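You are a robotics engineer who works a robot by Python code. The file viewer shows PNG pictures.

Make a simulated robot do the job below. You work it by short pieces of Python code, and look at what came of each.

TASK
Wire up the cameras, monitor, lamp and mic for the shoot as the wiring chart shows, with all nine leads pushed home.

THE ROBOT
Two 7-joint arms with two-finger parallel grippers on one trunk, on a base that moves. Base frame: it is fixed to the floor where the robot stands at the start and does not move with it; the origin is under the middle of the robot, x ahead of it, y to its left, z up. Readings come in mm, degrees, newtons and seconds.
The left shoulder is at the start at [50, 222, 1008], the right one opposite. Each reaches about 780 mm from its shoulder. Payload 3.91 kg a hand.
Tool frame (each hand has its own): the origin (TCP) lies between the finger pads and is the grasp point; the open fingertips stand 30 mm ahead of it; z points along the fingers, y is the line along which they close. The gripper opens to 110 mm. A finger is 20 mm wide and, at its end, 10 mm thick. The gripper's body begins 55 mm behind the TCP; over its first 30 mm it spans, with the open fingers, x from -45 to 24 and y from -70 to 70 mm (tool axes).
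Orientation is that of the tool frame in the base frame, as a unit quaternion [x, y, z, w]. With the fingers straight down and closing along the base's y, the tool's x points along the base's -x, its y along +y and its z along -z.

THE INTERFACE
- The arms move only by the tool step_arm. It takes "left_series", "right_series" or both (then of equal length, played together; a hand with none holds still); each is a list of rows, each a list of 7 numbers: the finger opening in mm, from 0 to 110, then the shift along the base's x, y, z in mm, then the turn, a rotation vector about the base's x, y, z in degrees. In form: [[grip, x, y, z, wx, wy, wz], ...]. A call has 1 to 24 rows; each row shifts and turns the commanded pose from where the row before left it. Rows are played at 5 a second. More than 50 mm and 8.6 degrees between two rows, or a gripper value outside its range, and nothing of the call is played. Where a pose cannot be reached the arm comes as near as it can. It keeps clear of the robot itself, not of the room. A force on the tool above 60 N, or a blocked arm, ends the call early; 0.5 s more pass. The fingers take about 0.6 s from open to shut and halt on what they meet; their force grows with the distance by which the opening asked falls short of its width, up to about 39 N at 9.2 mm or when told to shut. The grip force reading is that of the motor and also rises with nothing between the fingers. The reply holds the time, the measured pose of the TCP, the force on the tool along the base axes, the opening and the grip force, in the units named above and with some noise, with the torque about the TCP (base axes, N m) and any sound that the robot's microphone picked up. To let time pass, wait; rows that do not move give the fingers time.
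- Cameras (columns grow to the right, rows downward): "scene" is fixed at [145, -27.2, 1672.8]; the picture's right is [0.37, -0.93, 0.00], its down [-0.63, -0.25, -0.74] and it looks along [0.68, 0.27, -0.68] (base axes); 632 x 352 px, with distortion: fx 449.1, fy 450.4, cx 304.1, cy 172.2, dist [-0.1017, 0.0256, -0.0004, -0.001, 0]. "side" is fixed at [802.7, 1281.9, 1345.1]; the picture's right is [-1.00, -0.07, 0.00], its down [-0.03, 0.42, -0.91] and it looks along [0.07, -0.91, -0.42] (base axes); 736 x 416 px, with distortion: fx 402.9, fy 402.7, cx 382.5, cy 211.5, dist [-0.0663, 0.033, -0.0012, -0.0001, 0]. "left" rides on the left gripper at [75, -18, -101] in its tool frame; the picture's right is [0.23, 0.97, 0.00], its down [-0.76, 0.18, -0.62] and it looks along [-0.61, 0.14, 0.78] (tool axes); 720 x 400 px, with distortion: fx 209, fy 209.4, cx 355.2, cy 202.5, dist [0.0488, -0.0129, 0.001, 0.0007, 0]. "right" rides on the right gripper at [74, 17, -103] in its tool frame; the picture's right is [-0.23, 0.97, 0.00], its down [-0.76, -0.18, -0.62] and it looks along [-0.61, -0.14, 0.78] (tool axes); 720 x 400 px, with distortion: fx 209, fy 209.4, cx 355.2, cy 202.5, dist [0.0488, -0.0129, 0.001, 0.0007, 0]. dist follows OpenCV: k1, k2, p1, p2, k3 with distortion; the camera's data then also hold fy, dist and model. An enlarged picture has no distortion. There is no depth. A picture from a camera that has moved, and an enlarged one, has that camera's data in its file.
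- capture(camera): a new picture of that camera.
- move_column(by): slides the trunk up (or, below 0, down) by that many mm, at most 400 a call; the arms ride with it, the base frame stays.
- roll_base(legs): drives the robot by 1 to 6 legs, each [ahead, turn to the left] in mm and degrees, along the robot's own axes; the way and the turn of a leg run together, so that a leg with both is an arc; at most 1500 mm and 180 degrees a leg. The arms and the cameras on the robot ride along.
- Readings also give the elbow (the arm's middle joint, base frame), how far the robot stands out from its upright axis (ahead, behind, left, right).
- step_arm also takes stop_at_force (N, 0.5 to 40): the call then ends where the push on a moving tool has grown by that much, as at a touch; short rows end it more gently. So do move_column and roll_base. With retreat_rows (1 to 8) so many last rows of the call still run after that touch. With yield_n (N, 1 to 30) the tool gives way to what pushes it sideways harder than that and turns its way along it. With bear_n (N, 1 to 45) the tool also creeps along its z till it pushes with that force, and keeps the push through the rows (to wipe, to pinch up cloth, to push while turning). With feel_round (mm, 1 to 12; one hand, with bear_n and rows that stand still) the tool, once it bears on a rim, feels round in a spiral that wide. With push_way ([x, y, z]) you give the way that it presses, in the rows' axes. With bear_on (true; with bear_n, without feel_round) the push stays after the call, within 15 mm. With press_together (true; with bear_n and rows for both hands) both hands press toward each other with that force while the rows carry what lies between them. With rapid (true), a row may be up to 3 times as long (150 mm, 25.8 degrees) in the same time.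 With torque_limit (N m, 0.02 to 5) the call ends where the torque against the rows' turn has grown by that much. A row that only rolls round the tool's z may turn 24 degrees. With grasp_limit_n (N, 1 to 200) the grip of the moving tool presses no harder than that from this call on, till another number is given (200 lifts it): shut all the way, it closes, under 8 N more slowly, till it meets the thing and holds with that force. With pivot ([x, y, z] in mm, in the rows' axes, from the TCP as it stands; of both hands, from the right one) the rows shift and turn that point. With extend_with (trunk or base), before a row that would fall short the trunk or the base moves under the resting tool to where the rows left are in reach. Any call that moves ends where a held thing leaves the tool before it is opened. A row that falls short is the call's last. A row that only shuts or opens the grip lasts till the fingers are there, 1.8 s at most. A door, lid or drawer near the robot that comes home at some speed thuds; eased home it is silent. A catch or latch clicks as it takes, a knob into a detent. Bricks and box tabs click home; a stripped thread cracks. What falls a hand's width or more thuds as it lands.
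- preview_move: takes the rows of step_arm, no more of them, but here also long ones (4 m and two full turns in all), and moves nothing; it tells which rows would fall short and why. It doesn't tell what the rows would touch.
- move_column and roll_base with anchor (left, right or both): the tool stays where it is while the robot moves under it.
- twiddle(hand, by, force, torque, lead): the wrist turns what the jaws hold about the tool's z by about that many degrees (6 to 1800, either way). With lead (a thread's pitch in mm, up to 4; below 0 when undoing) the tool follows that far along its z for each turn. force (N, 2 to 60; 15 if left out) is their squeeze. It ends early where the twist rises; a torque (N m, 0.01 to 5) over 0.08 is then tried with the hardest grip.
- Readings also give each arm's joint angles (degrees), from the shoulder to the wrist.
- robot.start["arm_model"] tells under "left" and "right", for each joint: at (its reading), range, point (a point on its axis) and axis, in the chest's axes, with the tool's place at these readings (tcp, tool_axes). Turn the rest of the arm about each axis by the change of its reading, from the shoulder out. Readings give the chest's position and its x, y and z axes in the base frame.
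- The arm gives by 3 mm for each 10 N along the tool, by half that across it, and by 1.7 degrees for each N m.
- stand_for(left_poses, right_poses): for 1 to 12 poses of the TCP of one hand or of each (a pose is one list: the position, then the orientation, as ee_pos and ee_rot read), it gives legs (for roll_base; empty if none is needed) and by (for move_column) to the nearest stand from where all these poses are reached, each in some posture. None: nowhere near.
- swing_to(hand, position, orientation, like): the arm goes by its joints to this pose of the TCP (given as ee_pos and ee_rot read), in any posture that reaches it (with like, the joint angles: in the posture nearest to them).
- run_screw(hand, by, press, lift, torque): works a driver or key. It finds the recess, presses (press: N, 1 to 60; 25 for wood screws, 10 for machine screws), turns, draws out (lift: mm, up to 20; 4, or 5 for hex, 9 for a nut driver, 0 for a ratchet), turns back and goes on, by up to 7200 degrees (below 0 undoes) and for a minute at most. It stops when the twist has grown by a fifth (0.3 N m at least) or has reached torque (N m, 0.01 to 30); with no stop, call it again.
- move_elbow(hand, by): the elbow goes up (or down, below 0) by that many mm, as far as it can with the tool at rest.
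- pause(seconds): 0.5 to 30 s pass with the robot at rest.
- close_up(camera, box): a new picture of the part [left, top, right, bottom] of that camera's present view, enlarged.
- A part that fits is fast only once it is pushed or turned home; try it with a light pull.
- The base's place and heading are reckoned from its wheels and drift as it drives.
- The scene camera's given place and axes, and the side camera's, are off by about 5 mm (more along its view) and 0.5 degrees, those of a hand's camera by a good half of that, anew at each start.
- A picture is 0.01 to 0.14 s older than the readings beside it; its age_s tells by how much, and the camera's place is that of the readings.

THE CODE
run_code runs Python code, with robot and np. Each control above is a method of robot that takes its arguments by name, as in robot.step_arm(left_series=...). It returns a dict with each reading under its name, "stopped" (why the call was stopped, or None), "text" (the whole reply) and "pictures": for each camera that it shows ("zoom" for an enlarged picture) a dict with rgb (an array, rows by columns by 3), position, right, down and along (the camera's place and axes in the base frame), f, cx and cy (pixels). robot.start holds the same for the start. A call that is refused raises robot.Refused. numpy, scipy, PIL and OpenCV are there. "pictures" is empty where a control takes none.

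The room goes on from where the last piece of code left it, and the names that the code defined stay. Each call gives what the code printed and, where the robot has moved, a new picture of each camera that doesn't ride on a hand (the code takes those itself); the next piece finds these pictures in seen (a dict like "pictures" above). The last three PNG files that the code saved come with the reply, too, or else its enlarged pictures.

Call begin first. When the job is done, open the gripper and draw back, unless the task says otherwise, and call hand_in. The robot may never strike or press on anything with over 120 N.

Request:
begin()

```text
The code runs in /workdir/runs/start0.
clock: 0.0
left_ee_pos: [305.5, 460.4, 972.8]
left_ee_rot: [0.0, 1.0, 0.0, 0.0]
left_contact_force: [-1.1, -0.1, 0.1]
left_moment: [0.03, 0.0, -0.01]
left_finger_gap: 110.0
left_grip_force: 0.2
left_joint angles: [19.5, 121.7, -14.4, 106.8, 120.7, -88.7, 6.9]
left_elbow: [16.3, 476.8, 1157.2]
right_ee_pos: [324.4, -107.1, 969.1]
right_ee_rot: [0.0, 1.0, -0.001, 0.0]
right_contact_force: [0.4, 0.5, 0.4]
right_moment: [0.01, -0.02, 0.0]
right_finger_gap: 109.9
right_grip_force: 0.1
right_joint angles: [105.1, 36.2, -74.8, 118.7, -67.2, 104.6, -92.9]
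right_elbow: [291.6, -381.1, 1078.8]
trunk travel left (down, up): [-250.0, 232.0]
robot x, y, heading: [-0.0, -0.4, -0.0]
stands out: [371.0, 293.0, 542.0, 447.0]
chest position: [-0.3, 0.6, 1008.3]
chest axes: [[1.0, 0.0, 0.0], [0.0, 1.0, 0.0], [0.0, 0.0, 1.0]]
at 0 s; pictures: scene, side
```

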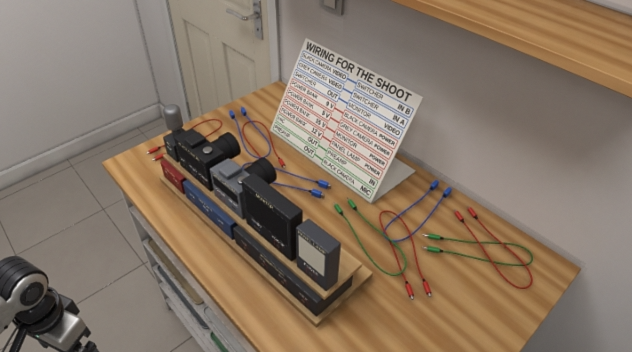

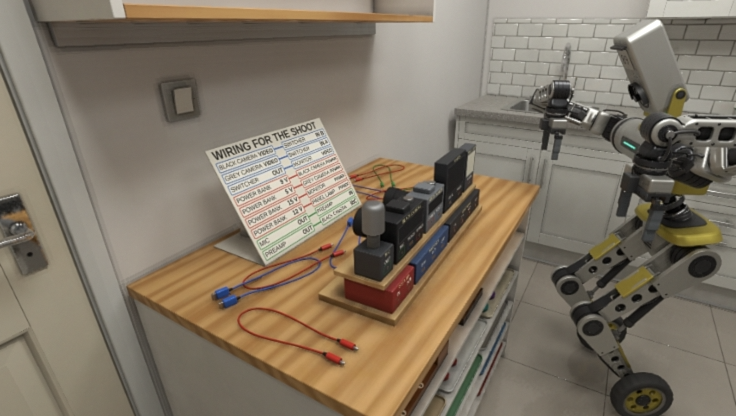

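```python
from PIL import Image
import cv2, time
print(robot.start.keys())
print(robot.start['arm_model'])
def sv(p,name,sc=1):
    im=Image.fromarray(p['rgb'])
    if sc!=1: im=im.resize((int(im.width*sc),int(im.height*sc)),Image.LANCZOS)
    im.save(name)
r=robot.close_up(camera='scene',box=[265,30,435,210]); p=r['pictures']['zoom']; sv(p,'a.png'); print(p['rgb'].shape,{k:v for k,v in p.items() if k!='rgb'})
r=robot.close_up(camera='scene',box=[140,90,380,330]); sv(r['pictures']['zoom'],'b.png')
r=robot.close_up(camera='side',box=[195,110,375,270]); sv(r['pictures']['zoom'],'c.png')
```

```text
dict_keys(['stopped', 'text', 'clock', 'left_ee_pos', 'left_ee_rot', 'left_contact_force', 'left_moment', 'left_finger_gap', 'left_grip_force', 'left_joint angles', 'left_elbow', 'right_ee_pos', 'right_ee_rot', 'right_contact_force', 'right_moment', 'right_finger_gap', 'right_grip_force', 'right_joint angles', 'right_elbow', 'trunk travel left (down, up)', 'robot x, y, heading', 'stands out', 'chest position', 'chest axes', 'pictures', 'arm_model'])
{'left': {'at': [19.53, 121.73, -14.36, 106.77, 120.72, -88.67, 6.93], 'range': [[-66.0, 170.0], [-23.0, 147.0], [-147.0, 147.0], [2.0, 144.0], [-164.0, 164.0], [-115.0, 115.0], [-172.0, 172.0]], 'point': [[50.0, 157.8, 0.0], [50.0, 222.2, 0.0], [34.3, 298.2, 44.3], [17.4, 478.0, 150.0], [111.1, 483.9, 158.1], [305.5, 460.3, 153.5], [305.5, 460.3, 98.5]], 'axis': [[0.0, -1.0, 0.0], [0.9425, 0.0, 0.3343], [0.1758, -0.8505, -0.4957], [0.0417, 0.5095, -0.8595], [-0.9924, 0.1205, 0.0233], [-0.1205, -0.9927, 0.0], [0.0, 0.0, 1.0]], 'slides': [False, False, False, False, False, False, False], 'tcp': [305.5, 460.3, -36.5], 'tool_axes': [[-1.0, -0.0001, 0.0], [-0.0001, 1.0, 0.0], [0.0, 0.0, -1.0]]}, 'right': {'at': [105.06, 36.19, -74.81, 118.67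, -67.19, 104.58, -92.93], 'range': [[-66.0, 170.0], [-23.0, 147.0], [-147.0, 147.0], [2.0, 144.0], [-164.0, 164.0], [-115.0, 115.0], [-172.0, 172.0]], 'point': [[50.0, -157.8, 0.0], [50.0, -222.2, 0.0], [119.6, -275.0, 18.7], [291.6, -382.4, 70.4], [314.4, -296.2, 101.1], [324.1, -106.9, 150.3], [324.1, -106.9, 95.3]], 'axis': [[0.0, -1.0, 0.0], [0.2598, 0.0, -0.9657], [0.7793, -0.5905, 0.2097], [-0.4001, -0.2115, 0.8917], [0.0493, 0.9666, 0.2514], [-0.9987, 0.0513, -0.0013], [0.0013, -0.0005, -1.0]], 'slides': [False, False, False, False, False, False, False], 'tcp': [324.3, -107.0, -39.7], 'tool_axes': [[-1.0, 0.0001, -0.0013], [0.0001, 1.0, -0.0005], [0.0013, -0.0005, -1.0]]}}
(351, 632, 3) {'position': array([ 145. ,  -27.2, 1672.8]), 'right': array([ 0.3717, -0.9283,  0.    ]), 'down': array([-0.6293, -0.252 , -0.7352]), 'along': array([ 0.6825,  0.2733, -0.6778]), 'f': 863.6, 'cx': 225.6, 'cy': 277.8, 'age_s': 0.037}
at 0 s; pictures: a.png, b.png, c.png
```

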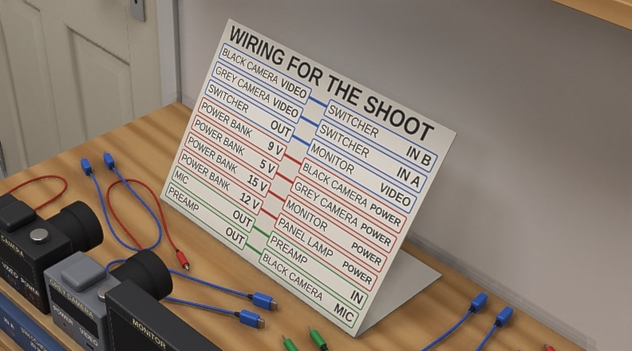

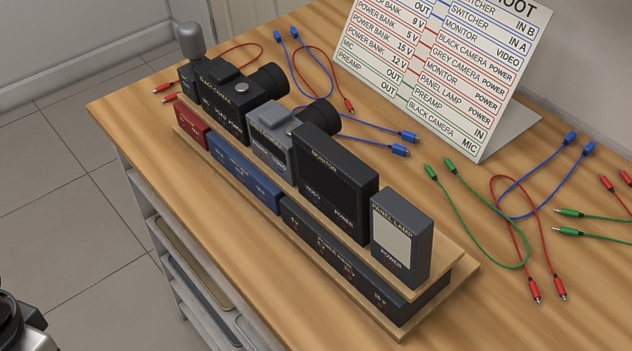

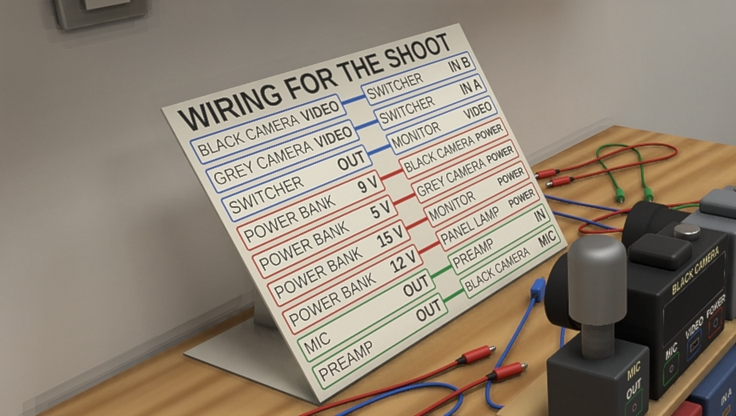

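```python
for k,v in robot.start['pictures'].items(): print(k,{a:b for a,b in v.items() if a!='rgb'})
Z={}
def zoom(cam,box,name,sc=1):
    r=robot.close_up(camera=cam,box=box); p=r['pictures']['zoom']; Z[name]=p; sv(p,name+'.png',sc); return p
zoom('scene',[320,170,560,310],'a',2)
zoom('scene',[135,95,345,215],'b',2)
zoom('side',[320,170,500,320],'c',2)
```

```text
scene {'position': array([ 145. ,  -27.2, 1672.8]), 'right': array([ 0.3717, -0.9283,  0.    ]), 'down': array([-0.6293, -0.252 , -0.7352]), 'along': array([ 0.6825,  0.2733, -0.6778]), 'f': 449.1, 'cx': 304.1, 'cy': 172.2, 'fy': 450.4, 'dist': array([-0.1017,  0.0256, -0.0004, -0.001 ,  0.    ]), 'model': 'radial', 'age_s': 0.037}
right {'position': array([ 251.2,  -88.9, 1070.6]), 'right': array([ 2.279e-01,  9.737e-01, -1.000e-04]), 'down': array([ 0.7609, -0.1781,  0.624 ]), 'along': array([ 0.6076, -0.1423, -0.7814]), 'f': 209.0, 'cx': 355.2, 'cy': 202.5, 'fy': 209.4, 'dist': array([ 0.0488, -0.0129,  0.001 ,  0.0007,  0.    ]), 'model': 'radial', 'age_s': 0.022}
left {'position': array([ 229.7,  442.4, 1071.2]), 'right': array([-2.266e-01,  9.740e-01,  6.000e-04]), 'down': array([0.762 , 0.1769, 0.623 ]), 'along': array([ 0.6067,  0.1416, -0.7822]), 'f': 209.0, 'cx': 355.2, 'cy': 202.5, 'fy': 209.4, 'dist': array([ 0.0488, -0.0129,  0.001 ,  0.0007,  0.    ]), 'model': 'radial', 'age_s': 0.032}
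side {'position': array([ 802.7, 1281.9, 1345.1]), 'right': array([-0.9972, -0.0747,  0.    ]), 'down': array([-0.0311,  0.4151, -0.9092]), 'along': array([ 0.0679, -0.9067, -0.4163]), 'f': 402.9, 'cx': 382.5, 'cy': 211.5, 'fy': 402.7, 'dist': array([-0.0663,  0.033 , -0.0012, -0.0001,  0.    ]), 'model': 'radial', 'age_s': 0.032}
at 0 s; pictures: a.png, b.png, c.png
```

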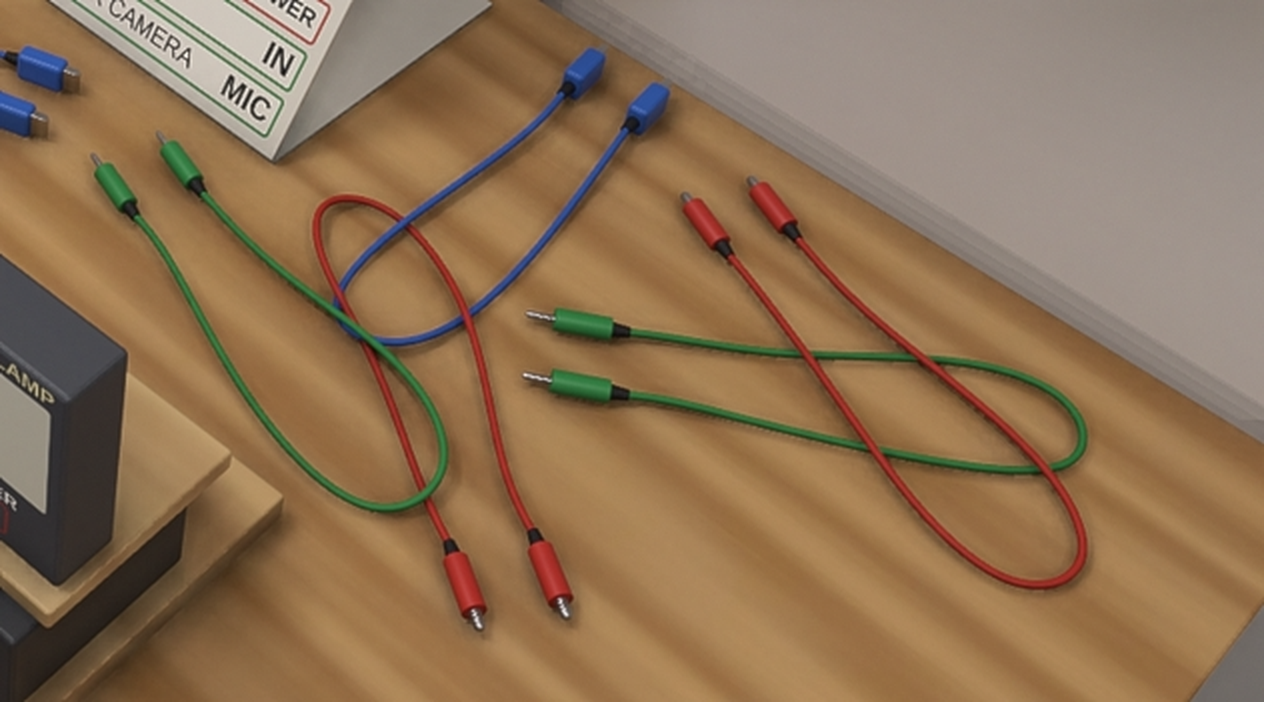

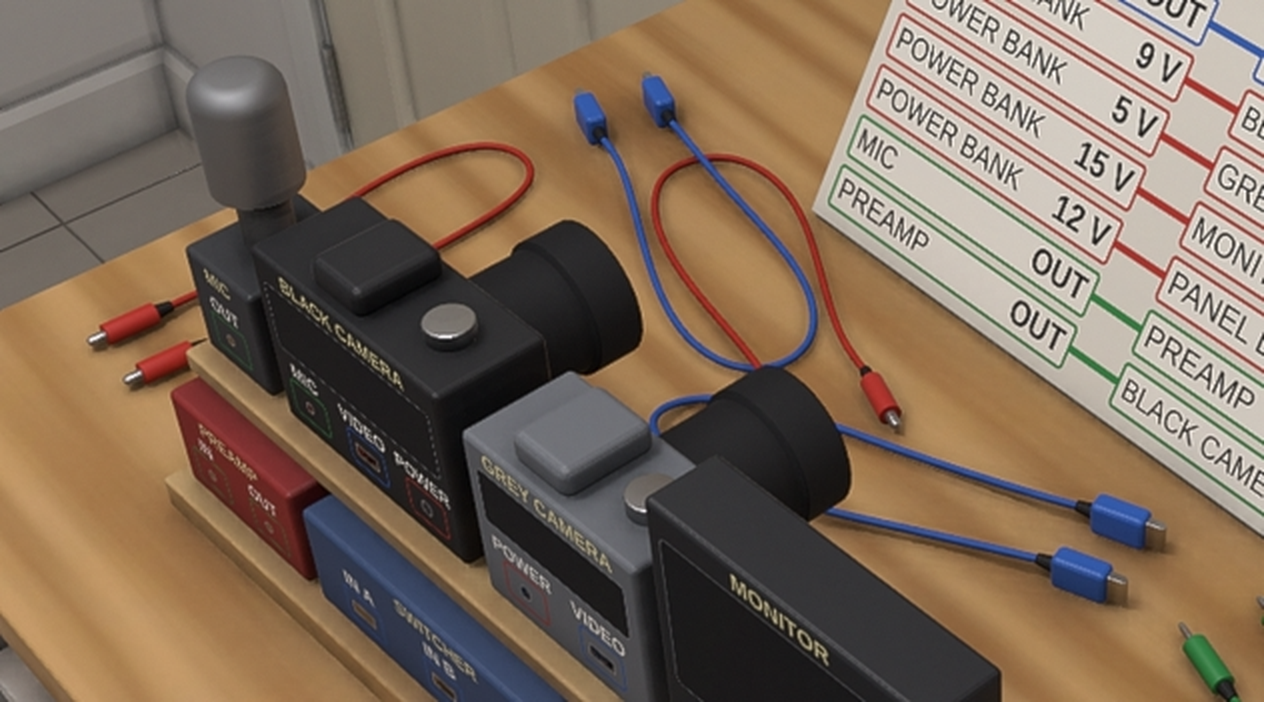

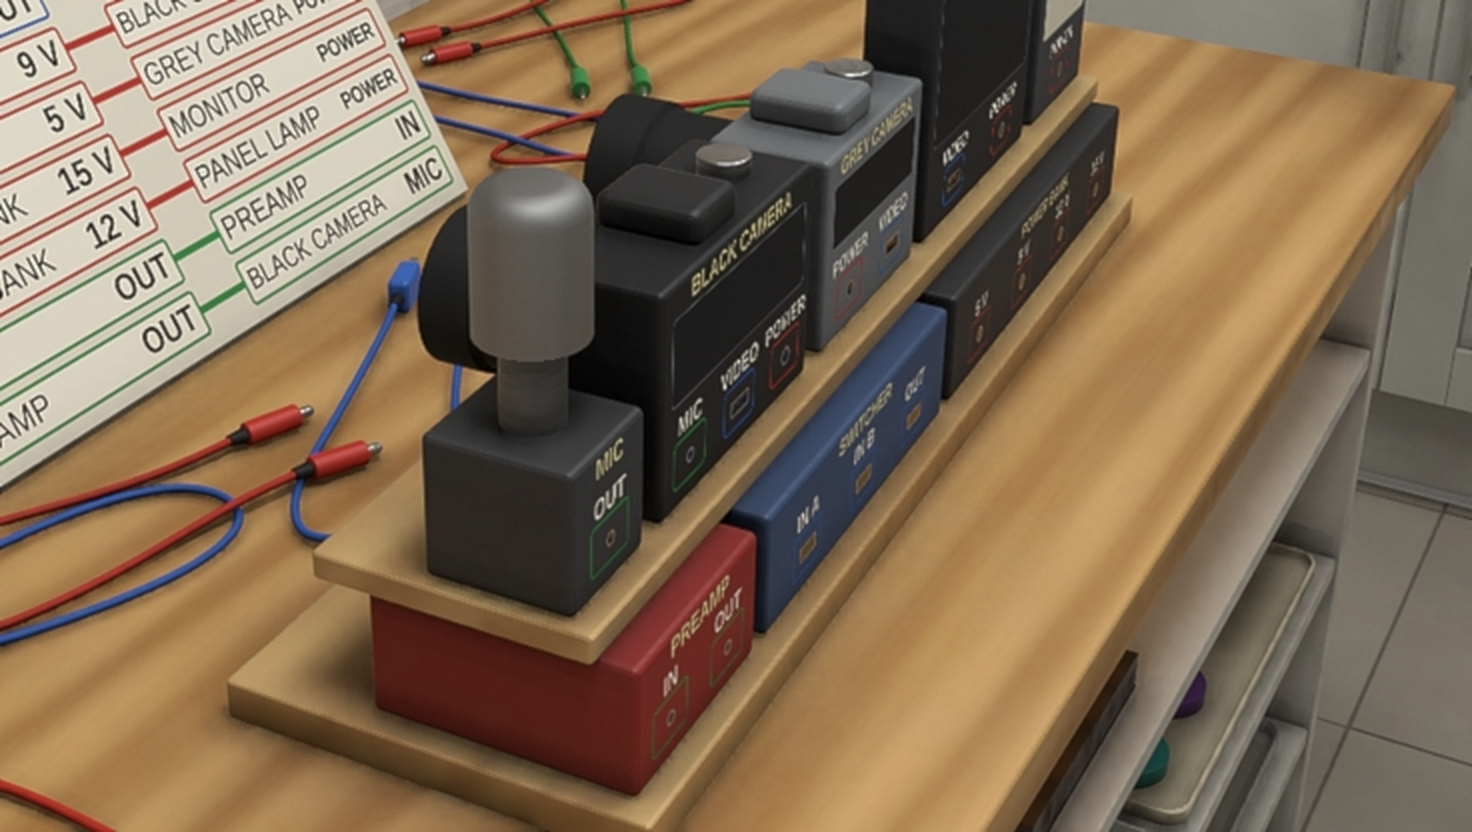

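```python
def ray(p,u,v):
    fx=p['f']; fy=p.get('fy',fx)
    if 'dist' in p and p['dist'] is not None:
        K=np.array([[fx,0,p['cx']],[0,fy,p['cy']],[0,0,1.]])
        xy=cv2.undistortPoints(np.array([[[u,v]]],float),K,np.array(p['dist'],float)).ravel()
    else: xy=[(u-p['cx'])/fx,(v-p['cy'])/fy]
    d=xy[0]*np.array(p['right'])+xy[1]*np.array(p['down'])+np.array(p['along'])
    return np.array(p['position'],float),d/np.linalg.norm(d)
def proj(p,P):
    P=np.atleast_2d(np.array(P,float))-p['position']
    c=np.stack([P@p['right'],P@p['down'],P@p['along']],1)
    x=c[:,0]/c[:,2]; y=c[:,1]/c[:,2]
    if 'dist' in p and p['dist'] is not None:
        k1,k2,p1,p2,k3=p['dist']; r2=x*x+y*y; g=1+k1*r2+k2*r2*r2+k3*r2**3
        x,y=x*g+2*p1*x*y+p2*(r2+2*x*x), y*g+p1*(r2+2*y*y)+2*p2*x*y
    return np.stack([p['f']*x+p['cx'],p.get('fy',p['f'])*y+p['cy']],1).squeeze()
def tri(*rs):
    A=np.zeros((3,3)); b=np.zeros(3)
    for o,d in rs:
        M=np.eye(3)-np.outer(d,d); A+=M; b+=M@o
    X=np.linalg.solve(A,b)
    e=[np.linalg.norm(np.cross(X-o,d)) for o,d in rs]
    return X.round(1),np.round(e,1)
def onz(r,z):
    o,d=r; return (o+d*(z-o[2])/d[2]).round(1)
def onx(r,x):
    o,d=r; return (o+d*(x-o[0])/d[0]).round(1)
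def R2(n,u,v,sc=2): return ray(Z[n],(u+.5)/sc-.5,(v+.5)/sc-.5)
for nm,a,b in [('mic out',(232,340),(610,538)),('bc mic',(310,408),(690,455)),('bc vid',(368,458),(739,403)),('bc pow',(427,509),(785,355)),('gc pow',(526,592),(849,288)),('gc vid',(602,657),(892,243)),('pre in',(212,475),(671,718)),('pre out',(269,527),(727,648)),('inA',(364,613),(807,548)),('inB',(444,689),(863,482)),('base corner',(168,480),(645,826)),('redtip',(897,427),(310,411))]:
    print(nm,tri(R2('b',*a),R2('c',*b)))
S=robot.start['pictures']
for nm,a,b in [('FL',(102,162),(340,416)),('BL',(279,81),(127,286)),('BR',(581,268),(381,158))]:
    print(nm,tri(ray(S['scene'],*a),ray(S['side'],*b)))
sv(S['left'],'a.png',1.5); sv(S['right'],'b.png',1.5)
```

```text
mic out (array([840.9, 625. , 924. ]), array([1.9, 1.9]))
bc mic (array([814.6, 566.9, 924.5]), array([2.1, 2.1]))
bc vid (array([796.6, 526.2, 924.6]), array([2.3, 2.3]))
bc pow (array([778.4, 486.1, 925.2]), array([2.4, 2.4]))
gc pow (array([750.7, 423.4, 925.9]), array([2.2, 2.2]))
gc vid (array([730.1, 377.6, 926.7]), array([2.2, 2.2]))
pre in (array([818. , 636.4, 857. ]), array([1.8, 1.8]))
pre out (array([798.7, 592.6, 857.1]), array([1.9, 1.9]))
inA (array([767.7, 523.2, 858.1]), array([1.9, 1.9]))
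inB (array([743.1, 468.5, 857. ]), array([2., 2.]))
base corner (array([825. , 670.5, 836.2]), array([2.2, 2.2]))
redtip (array([998.8, 372.4, 825.6]), array([3.2, 3.2]))
FL (array([867. , 891.8, 814.7]), array([32.5, 32.5]))
BL (array([1434.2,  586.1,  815.4]), array([4.3, 4.3]))
BR (array([ 935.5, -412.6,  823.8]), array([0.9, 0.9]))
at 0 s; pictures: a.png, b.png
```

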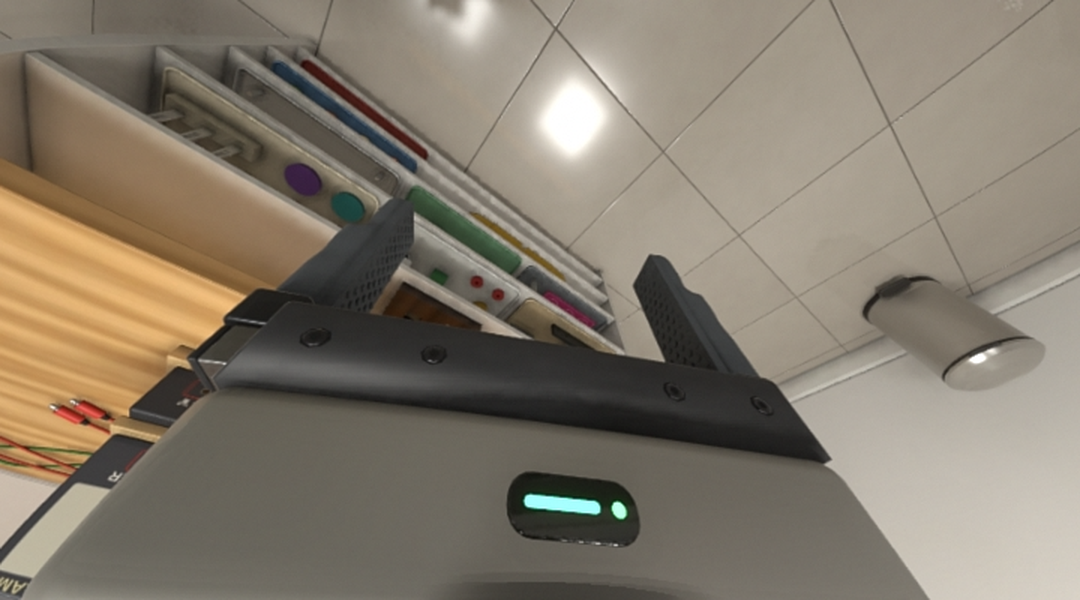

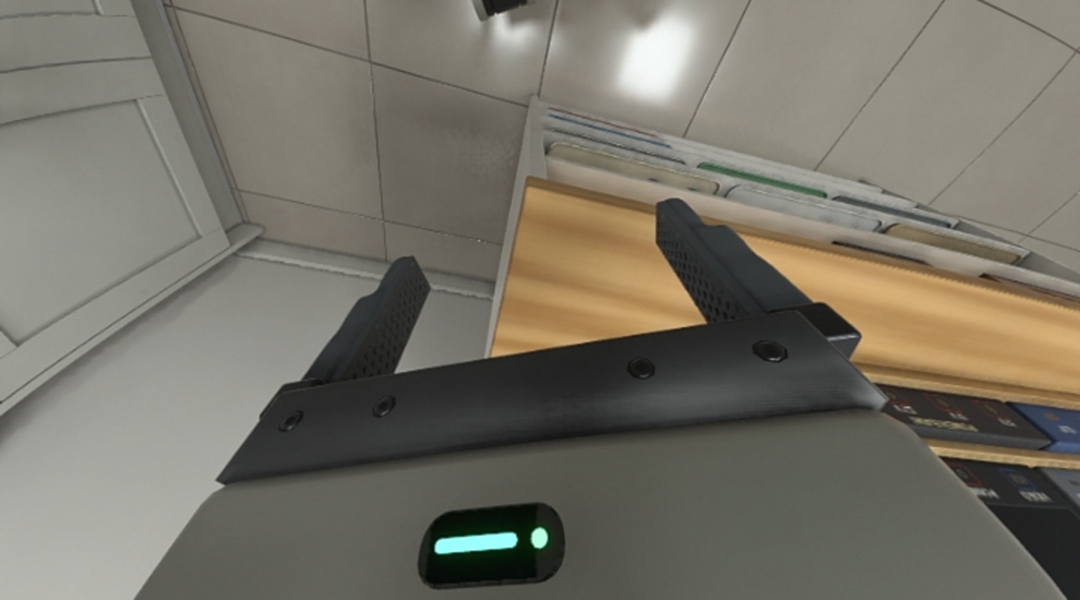

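```python
TH=np.radians(-24.1)
EU=np.array([np.cos(TH),np.sin(TH),0]); EV=np.array([-np.sin(TH),np.cos(TH),0]); EZ=np.array([0,0,1.])
RT=np.stack([EU,EV,EZ],1)
def T(P): return (np.array(P,float)@RT).round(1)
def B(p): return np.array(p,float)@RT.T
ZT=819
for nm,a in [('FL',(102,162)),('BL',(279,81)),('BR',(581,268)),('R',(513,351)),('F',(247,351))]:
    print(nm,T(onz(ray(S['scene'],*a),ZT)))
for nm,a in [('FR',(541,185)),('BL',(127,286)),('BR',(381,158)),('F',(388,415))]:
    print(nm,T(onz(ray(S['side'],*a),ZT)))
def topmap(ps,z,u0,u1,v0,v1,s=1.0,grid=100):
    H=int((u1-u0)*s); W=int((v1-v0)*s)
    uu=u1-np.arange(H)/s; vv=v1-np.arange(W)/s
    U,V=np.meshgrid(uu,vv,indexing='ij')
    P=B(np.stack([U.ravel(),V.ravel(),np.full(U.size,z)],1))
    out=np.zeros((H,W,3),np.uint8)
    for p in ps:
        q=proj(p,P).reshape(H,W,2).astype(np.float32)
        h,w=p['rgb'].shape[:2]
        dd=((P-p['position'])@p['along']).reshape(H,W)
        m=(q[...,0]>=0)&(q[...,0]<w-1)&(q[...,1]>=0)&(q[...,1]<h-1)&(dd>0)
        im=cv2.remap(p['rgb'],q[...,0],q[...,1],cv2.INTER_CUBIC)
        out[m]=im[m]
    if grid:
        ov=out.copy()
        for u in range(int(np.ceil(u0/grid)*grid),int(u1)+1,grid):
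            y=int(round((u1-u)*s)); cv2.line(ov,(0,y),(W,y),(255,255,255),1)
        for v in range(int(np.ceil(v0/grid)*grid),int(v1)+1,grid):
            x=int(round((v1-v)*s)); cv2.line(ov,(x,0),(x,H),(255,255,255),1)
        out=cv2.addWeighted(out,.7,ov,.3,0)
        for u in range(int(np.ceil(u0/grid)*grid),int(u1)+1,grid):
            y=int(round((u1-u)*s)); cv2.putText(out,str(u),(2,y-2),0,.45,(255,255,0),1)
        for v in range(int(np.ceil(v0/grid)*grid),int(v1)+1,grid):
            x=int(round((v1-v)*s)); cv2.putText(out,str(v),(x+2,H-4),0,.45,(255,255,0),1)
    return out
def tiles(cam,boxes):
    return [robot.close_up(camera=cam,box=list(b))['pictures']['zoom'] for b in boxes]
bx=[(x,y,x+180,y+100) for x in (90,250,410) for y in (70,160,250)]
ps=tiles('scene',bx)
Image.fromarray(topmap([S['scene']]+ps,824,300,1100,-50,1200,1.2)).save('a.png')
bx=[(x,y,x+180,y+100) for x in (110,250,390) for y in (140,225,310)]
ps2=tiles('side',bx)
Image.fromarray(topmap([S['side']]+ps2,824,300,1100,-50,1200,1.2)).save('b.png')
```

```text
FL [ 392.5 1143.4  819. ]
BL [1059.8 1111.   819. ]
BR [1026.     5.1  819. ]
R [721.5  26.  819. ]
F [343.1 403.3 819. ]
FR [350.9   1.1 819. ]
BL [1072.  1121.5  819. ]
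BR [1031.7  -10.1  819. ]
F [ 398.7 1129.9  819. ]
at 0 s; pictures: a.png, b.png
```

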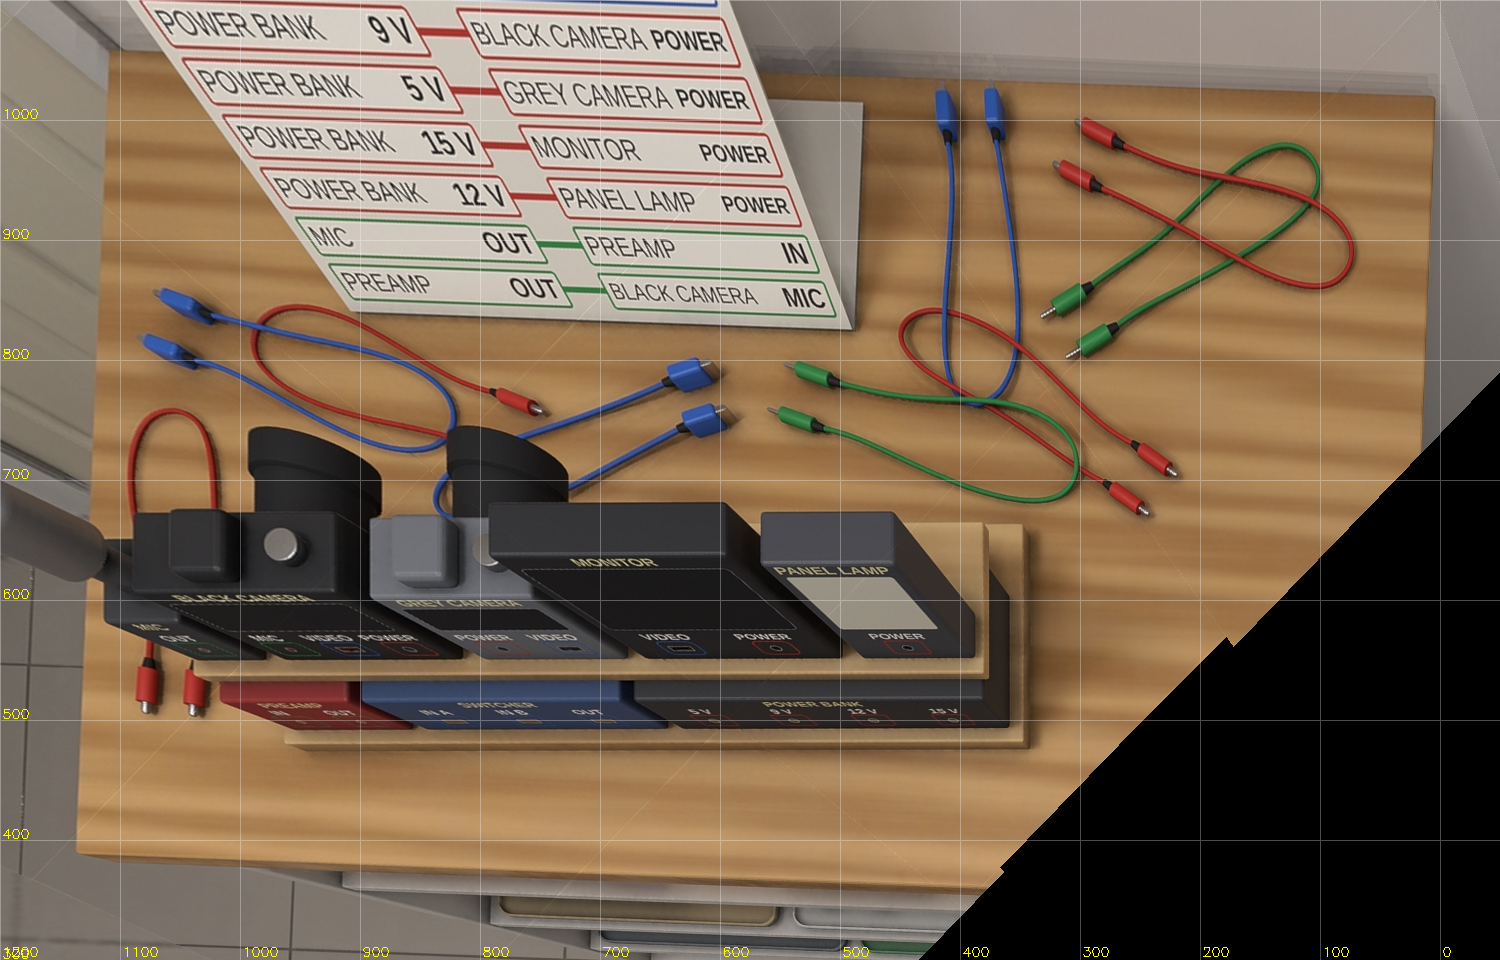

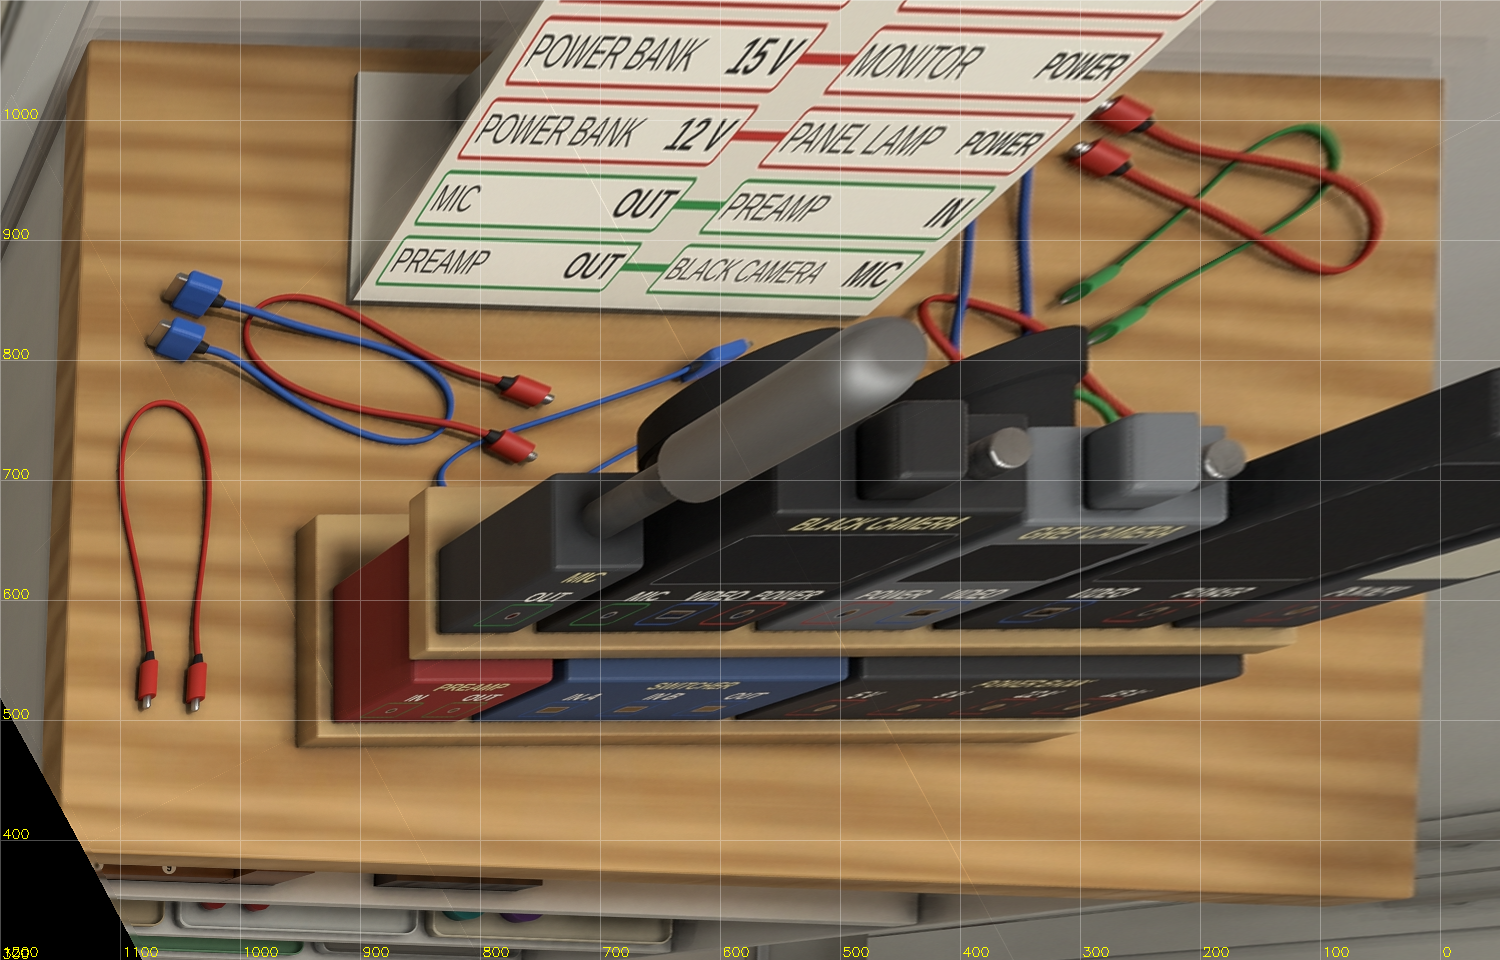

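```python
import os
print(os.cpu_count())
from scipy.spatial.transform import Rotation as Rot
from scipy.optimize import least_squares
AM=robot.start['arm_model']
def rodr(a,t):
    K=np.array([[0,-a[2],a[1]],[a[2],0,-a[0]],[-a[1],a[0],0]]); return np.eye(3)+np.sin(t)*K+(1-np.cos(t))*K@K
AMn={h:dict(at=np.array(AM[h]['at']),rg=np.array(AM[h]['range']),pt=np.array(AM[h]['point']),ax=np.array([np.array(a)/np.linalg.norm(a) for a in AM[h]['axis']]),tcp=np.array(AM[h]['tcp']),R=np.array(AM[h]['tool_axes']).T) for h in ('left','right')}
def fk(h,q,full=False):
    m=AMn[h]; R=np.eye(3); t=np.zeros(3); pts=[]; axs=[]
    for i in range(7):
        p=m['pt'][i]; pts.append(R@p+t); axs.append(R@m['ax'][i])
        Ri=rodr(m['ax'][i],np.radians(q[i]-m['at'][i]))
        t=R@(p-Ri@p)+t; R=R@Ri
    if full: return R@m['tcp']+t,R@m['R'],np.array(pts),np.array(axs)
    return R@m['tcp']+t,R@m['R']
for h in AMn:
    p,R,pts,axs=fk(h,np.zeros(7),True); print(h,p.round(),R.round(2),pts.round(),axs.round(2))
zoom('side',[500,10,736,416],'a',2)
print(robot.stand_for(right_poses=[list(B([862,100,850]))+[0,1,0,0]]))
```

```text
2
left [  50.  222. -776.] [[-1.  0.  0.]
 [ 0.  1.  0.]
 [-0.  0. -1.]] [[  50.  158.    0.]
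 [  50.  222.    0.]
 [  50.  222.  -89.]
 [  70.  222. -298.]
 [  50.  222. -390.]
 [  50.  222. -586.]
 [  50.  222. -641.]] [[ 0. -1.  0.]
 [ 1.  0. -0.]
 [-0. -0.  1.]
 [ 0. -1.  0.]
 [ 0.  0.  1.]
 [-0. -1. -0.]
 [-0. -0.  1.]]
right [  50. -222. -776.] [[-1. -0. -0.]
 [-0.  1.  0.]
 [ 0.  0. -1.]] [[  50. -158.    0.]
 [  50. -222.    0.]
 [  50. -222.  -89.]
 [  70. -222. -298.]
 [  50. -222. -390.]
 [  50. -222. -586.]
 [  50. -222. -641.]] [[ 0. -1.  0.]
 [-1.  0.  0.]
 [ 0. -0. -1.]
 [-0. -1. -0.]
 [-0.  0. -1.]
 [ 0. -1. -0.]
 [-0.  0. -1.]]
{'stopped': None, 'text': 'legs: [[0.0, -63.4], [503.1, 0.0], [0.0, 123.4]]\nby: 0.0', 'legs': [[0.0, -63.4], [503.1, 0.0], [0.0, 123.4]], 'by': 0.0, 'pictures': {}}
at 0 s; pictures: scene, side, a.png
```

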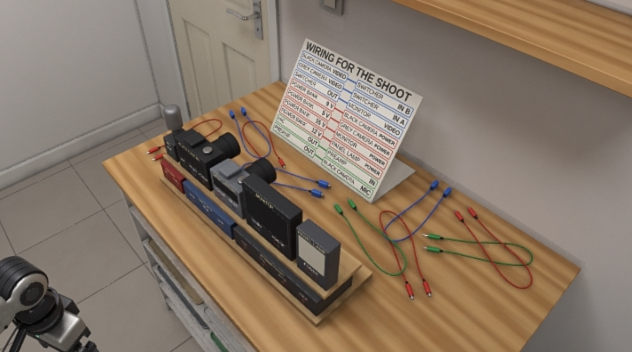

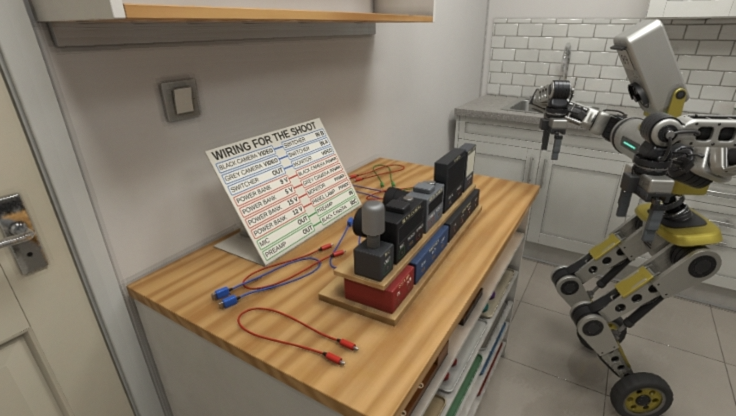

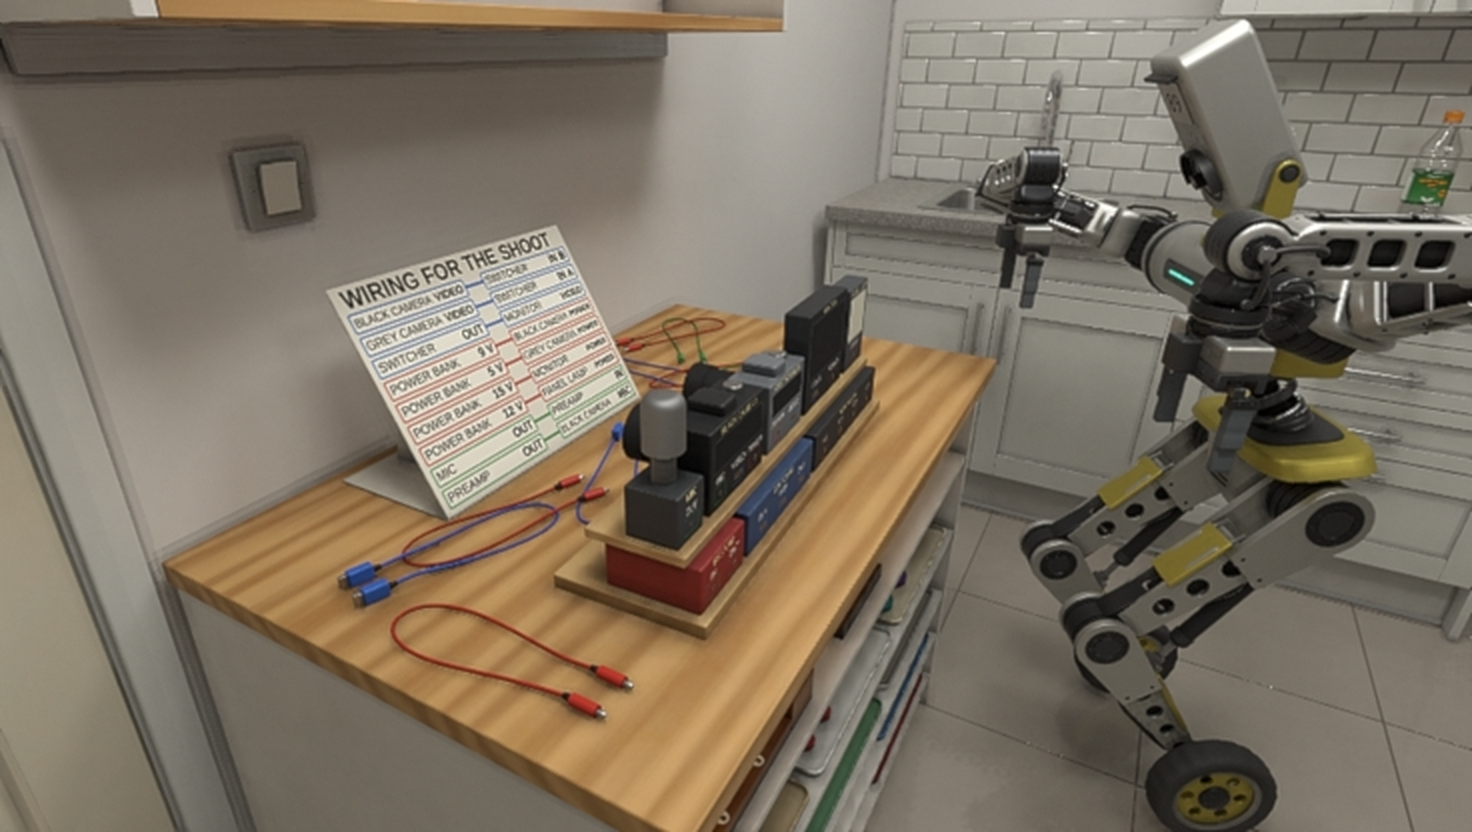

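```python
ST=dict(robot.start)
def upd(r):
    for k,v in r.items():
        if k not in('pictures','text'): ST[k]=v
    return r
def pose(h): return np.array(ST[h+'_ee_pos'],float),Rot.from_quat(ST[h+'_ee_rot']).as_matrix()
def chest(): return np.array(ST['chest position'],float),np.array(ST['chest axes'],float).T
def qn(h): return np.array(ST[h+'_joint angles'],float)
def ik(h,P,R,q0,C=None,marg=4,it=60,pref=None):
    """P,R in base frame"""
    c,Rc=C if C is not None else chest()
    P=Rc.T@(np.array(P)-c); R=Rc.T@R
    m=AMn[h]; lo=m['rg'][:,0]+marg; hi=m['rg'][:,1]-marg
    q=np.clip(np.array(q0,float),lo,hi); mid=(lo+hi)/2; half=(hi-lo)/2
    for k in range(it):
        p,Rr,pts,axs=fk(h,q,True)
        e=np.r_[(P-p)/300,Rot.from_matrix(R@Rr.T).as_rotvec()]
        J=np.vstack([np.cross(axs,p-pts).T/300,axs.T])
        w=np.ones(7)
        for _ in range(2):
            Jw=J*w; Ji=(Jw.T@np.linalg.inv(Jw@Jw.T+1e-3*np.eye(6)))*w[:,None]
            dq=Ji@e
            if pref and k<it-12:
                g=-((q-mid)/half)**3*0.15; dq=dq+(np.eye(7)-Ji@J)@g
            bad=((q<=lo+1e-6)&(dq<0))|((q>=hi-1e-6)&(dq>0))
            if not bad.any(): break
            w[bad]=0
        n=np.abs(dq).max(); 
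        if n>0.4: dq*=0.4/n
        q=np.clip(q+np.degrees(dq),lo,hi)
        if not pref and np.abs(e).max()<2e-4: break
    p,Rr,pts,axs=fk(h,q,True)
    return q,np.linalg.norm(P-p),np.degrees(np.linalg.norm(Rot.from_matrix(R@Rr.T).as_rotvec())),(pts@Rc.T+c)
def HR(yaw,tilt):
    """hand orientation in a frame with x ahead: fingers lean 'tilt' deg from vertical toward heading yaw; camera on the leading side"""
    a=np.radians(yaw); t=np.radians(tilt); d=np.array([np.cos(a),np.sin(a),0])
    z=d*np.sin(t)-EZ*np.cos(t); x=d*np.cos(t)+EZ*np.sin(t); return np.stack([x,np.cross(z,x),z],1)
QS={'left':[20,60,-30,100,-70,80,0],'right':[20,60,30,100,70,80,0]}
for h,s in(('left',1),('right',-1)):
    for sd in ([20,60,-30,100,-70,80,0],[20,60,30,100,70,80,0],[20,60,-30,100,70,80,0],[20,60,30,100,-70,80,0]):
        q,e,er,pts=ik(h,[330,300*s,1000],HR(0,45),sd,pref=True); print(h,q.round(),round(e,1),round(er,1),pts[3].round())
print(T(onz(ray(Z['a'],1215/2,795/2),100)),onz(ray(Z['a'],1215/2,795/2),100))
for y in(100,150,200):
    o,d=ray(Z['a'],1062/2,625/2); print(o+d*(y-o[1])/d[1])
```

```text
left [ 36.  96.   3. 140. -89.  82.  50.] 21.7 2.6 [  48.  519. 1044.]
left [ 119.  -19.   76.  140.   94.  111. -123.] 90.3 6.1 [ 300.  144. 1151.]
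left [ 119.  -19.   76.  140.   94.  111. -123.] 90.3 6.1 [ 300.  144. 1151.]
left [ 36. 108.  -3. 140. -84.  69.  50.] 21.7 2.6 [  11.  506. 1095.]
right [ 39.  96.  -1. 140. -89.  82.  50.] 21.3 2.6 [  44. -517. 1046.]
right [ 119.  -19.   76.  140.   94.  111. -123.] 89.2 6.1 [ 300. -143. 1151.]
right [ 119.  -19.   76.  140.   94.  111. -123.] 89.2 6.1 [ 300. -143. 1151.]
right [ 45.  70.   4. 140. -98. 109.  49.] 21.3 2.6 [ 135. -502.  951.]
[-156.8  125.   100. ] [-92.1 178.1 100. ]
[211.32128502 100.         406.22560615]
[236.33942171 150.         445.94446535]
[261.35755839 200.         485.66332455]
at 0 s; pictures: none, as the robot has not moved
```

```python
def brief(r=None):
    s=''
    for h in('left','right'):
        s+=f"{h[0]}: {np.round(ST[h+'_ee_pos'],1)} F{np.round(ST[h+'_contact_force'],1)} gap {ST[h+'_finger_gap']} q{np.round(ST[h+'_joint angles']).astype(int)}\n"
    s+=f"base {ST['robot x, y, heading']} out {ST['stands out']} chest {ST['chest position']} t={ST['clock']}"
    if r is not None and r.get('stopped'): s+='\nSTOPPED: '+str(r['stopped'])
    print(s)
def swing(h,P,R,like=None):
    kw=dict(hand=h,position=[float(x) for x in P],orientation=[float(x) for x in Rot.from_matrix(R).as_quat()])
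    if like is not None: kw['like']=[float(x) for x in like]
    return upd(robot.swing_to(**kw))
for h,s in(('left',1),('right',-1)):
    R=HR(0,0)@Rot.from_euler('z',0,degrees=True).as_matrix()
    R=HR(90*s,0)
    q,e,er,pts=ik(h,[100,560*s,950],R,[0,80,0,100,-70,80,0],pref=True); print(h,q.round(),round(e,1),round(er,1),pts[3].round())
```

```text
left [-62.  43.  98. 117. -97. 111.  67.] 68.1 12.3 [-130.  442.  916.]
right [-62.  44.  98. 117. -97. 111.  67.] 68.0 12.3 [-130. -441.  916.]
at 0 s; pictures: none, as the robot has not moved
```

```python
rng=np.random.default_rng(0)
def margin(h,q):
    rg=AMn[h]['rg']; return np.minimum(q-rg[:,0],rg[:,1]-q)
def iks(h,P,R,C=None,n=30,marg=3):
    rg=AMn[h]['rg']; out=[]
    for i in range(n):
        q0=rg[:,0]+(rg[:,1]-rg[:,0])*(0.1+0.8*rng.random(7))
        q,e,er,pts=ik(h,P,R,q0,C,marg=marg,it=40)
        if e<1 and er<.5: out.append((margin(h,q).min(),q,pts))
    out.sort(key=lambda a:-a[0]); return out
t0=time.time()
for P,R in (([100,560,950],HR(90,0)),([100,520,900],HR(180,0)),([100,520,900],HR(0,0)),([420,300,1000],HR(0,45)),([400,200,860],HR(0,45))):
    o=iks('left',P,R); print(P,len(o))
    for m,q,pts in o[:4]: print('  ',round(m),q.round(),pts[3].round())
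print(time.time()-t0)
```

```text
[100, 560, 950] 11
   25 [116.  20.  71. 111.  64.  90. -45.] [ 292.  345. 1133.]
   20 [110.  23.  69. 111.  68.  95. -48.] [ 299.  354. 1106.]
   20 [ 110.   23.   69.  111. -112.  -95.  132.] [ 299.  354. 1106.]
   19 [109.  23.  69. 111.  69.  96. -48.] [ 300.  355. 1103.]
[100, 520, 900] 19
   20 [108.  17.  77. 124.  71.  87.  38.] [ 314.  327. 1100.]
   20 [124.  14.  82. 124.  62.  72.  45.] [ 284.  312. 1169.]
   7 [  94.  139.  -73.  124.   98. -108.  -14.] [-161.  434. 1000.]
   7 [ 87.  22.  72. 124.  82. 108.  33.] [ 318.  353. 1000.]
[100, 520, 900] 17
   20 [ 129.   13.   83.  124. -122.  -68.   48.] [ 270.  309. 1190.]
   20 [ 105.   17.   76.  124.   73.   89. -143.] [ 317.  330. 1087.]
   20 [ 110.   16.   77.  124.   70.   85. -141.] [ 311.  324. 1109.]
   20 [ 110.   16.   77.  124.   70.   85. -141.] [ 312.  325. 1107.]
[420, 300, 1000] 16
   13 [ 106.   80.  -77.  131. -104.   82.   52.] [ 118.  512. 1033.]
   13 [  96.   79.  -67.  131. -105.   84.   52.] [ 123.  512. 1024.]
   13 [  58.   67.  -21.  131. -112.   99.   46.] [165. 493. 957.]
   13 [  61.   69.  -26.  131. -111.   96.   47.] [157. 499. 969.]
[400, 200, 860] 0
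1.8750700950622559
at 0 s; pictures: none, as the robot has not moved
```

```python
c,Rc=chest()
for q in ([0,70,0,70,-70,80,0],[-10,60,20,80,-90,80,0],[-20,80,0,80,-90,80,0],[-20,80,0,80,90,-80,0],[-30,100,0,80,90,-80,0]):
    for h in('left','right'):
        p,R,pts,axs=fk(h,np.array(q,float),True); print(h,q,(p+c).round(),'z',R[:,2].round(2),'x',R[:,0].round(2),'elb',(pts[3]+c).round(),'wr',(pts[5]+c).round())
```

```text
left [0, 70, 0, 70, -70, 80, 0] [386. 507. 718.] z [ 0.28 -0.56 -0.78] x [0.91 0.42 0.02] elb [ 70. 502. 906.] wr [334. 613. 866.]
right [0, 70, 0, 70, -70, 80, 0] [ 386. -505.  718.] z [ 0.28  0.56 -0.78] x [ 0.91 -0.42  0.02] elb [  70. -501.  907.] wr [ 333. -612.  866.]
left [-10, 60, 20, 80, -90, 80, 0] [379. 515. 706.] z [ 0.36 -0.41 -0.84] x [0.9  0.4  0.19] elb [ 43. 484. 864.] wr [311. 592. 866.]
right [-10, 60, 20, 80, -90, 80, 0] [ 379. -514.  706.] z [ 0.36  0.41 -0.84] x [ 0.9  -0.4   0.19] elb [  43. -483.  864.] wr [ 311. -591.  866.]
left [-20, 80, 0, 80, -90, 80, 0] [277. 558. 661.] z [-0.17 -0.14 -0.97] x [ 0.96  0.2  -0.2 ] elb [ 51. 516. 953.] wr [310. 585. 846.]
right [-20, 80, 0, 80, -90, 80, 0] [ 277. -556.  661.] z [-0.17  0.14 -0.97] x [ 0.96 -0.2  -0.2 ] elb [  51. -515.  953.] wr [ 310. -583.  846.]
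left [-20, 80, 0, 80, 90, -80, 0] [277. 558. 660.] z [-0.17 -0.14 -0.97] x [-0.96 -0.2   0.2 ] elb [ 51. 516. 953.] wr [310. 585. 846.]
right [-20, 80, 0, 80, 90, -80, 0] [ 277. -557.  661.] z [-0.17  0.14 -0.97] x [-0.96  0.2   0.2 ] elb [  51. -515.  953.] wr [ 310. -583.  846.]
left [-30, 100, 0, 80, 90, -80, 0] [278. 623. 738.] z [-0.33  0.2  -0.92] x [-0.94 -0.14  0.31] elb [  93.  516. 1043.] wr [342. 585. 913.]
right [-30, 100, 0, 80, 90, -80, 0] [ 278. -622.  739.] z [-0.33 -0.2  -0.92] x [-0.94  0.14  0.31] elb [  93. -515. 1043.] wr [ 342. -583.  914.]
at 0 s; pictures: none, as the robot has not moved
```

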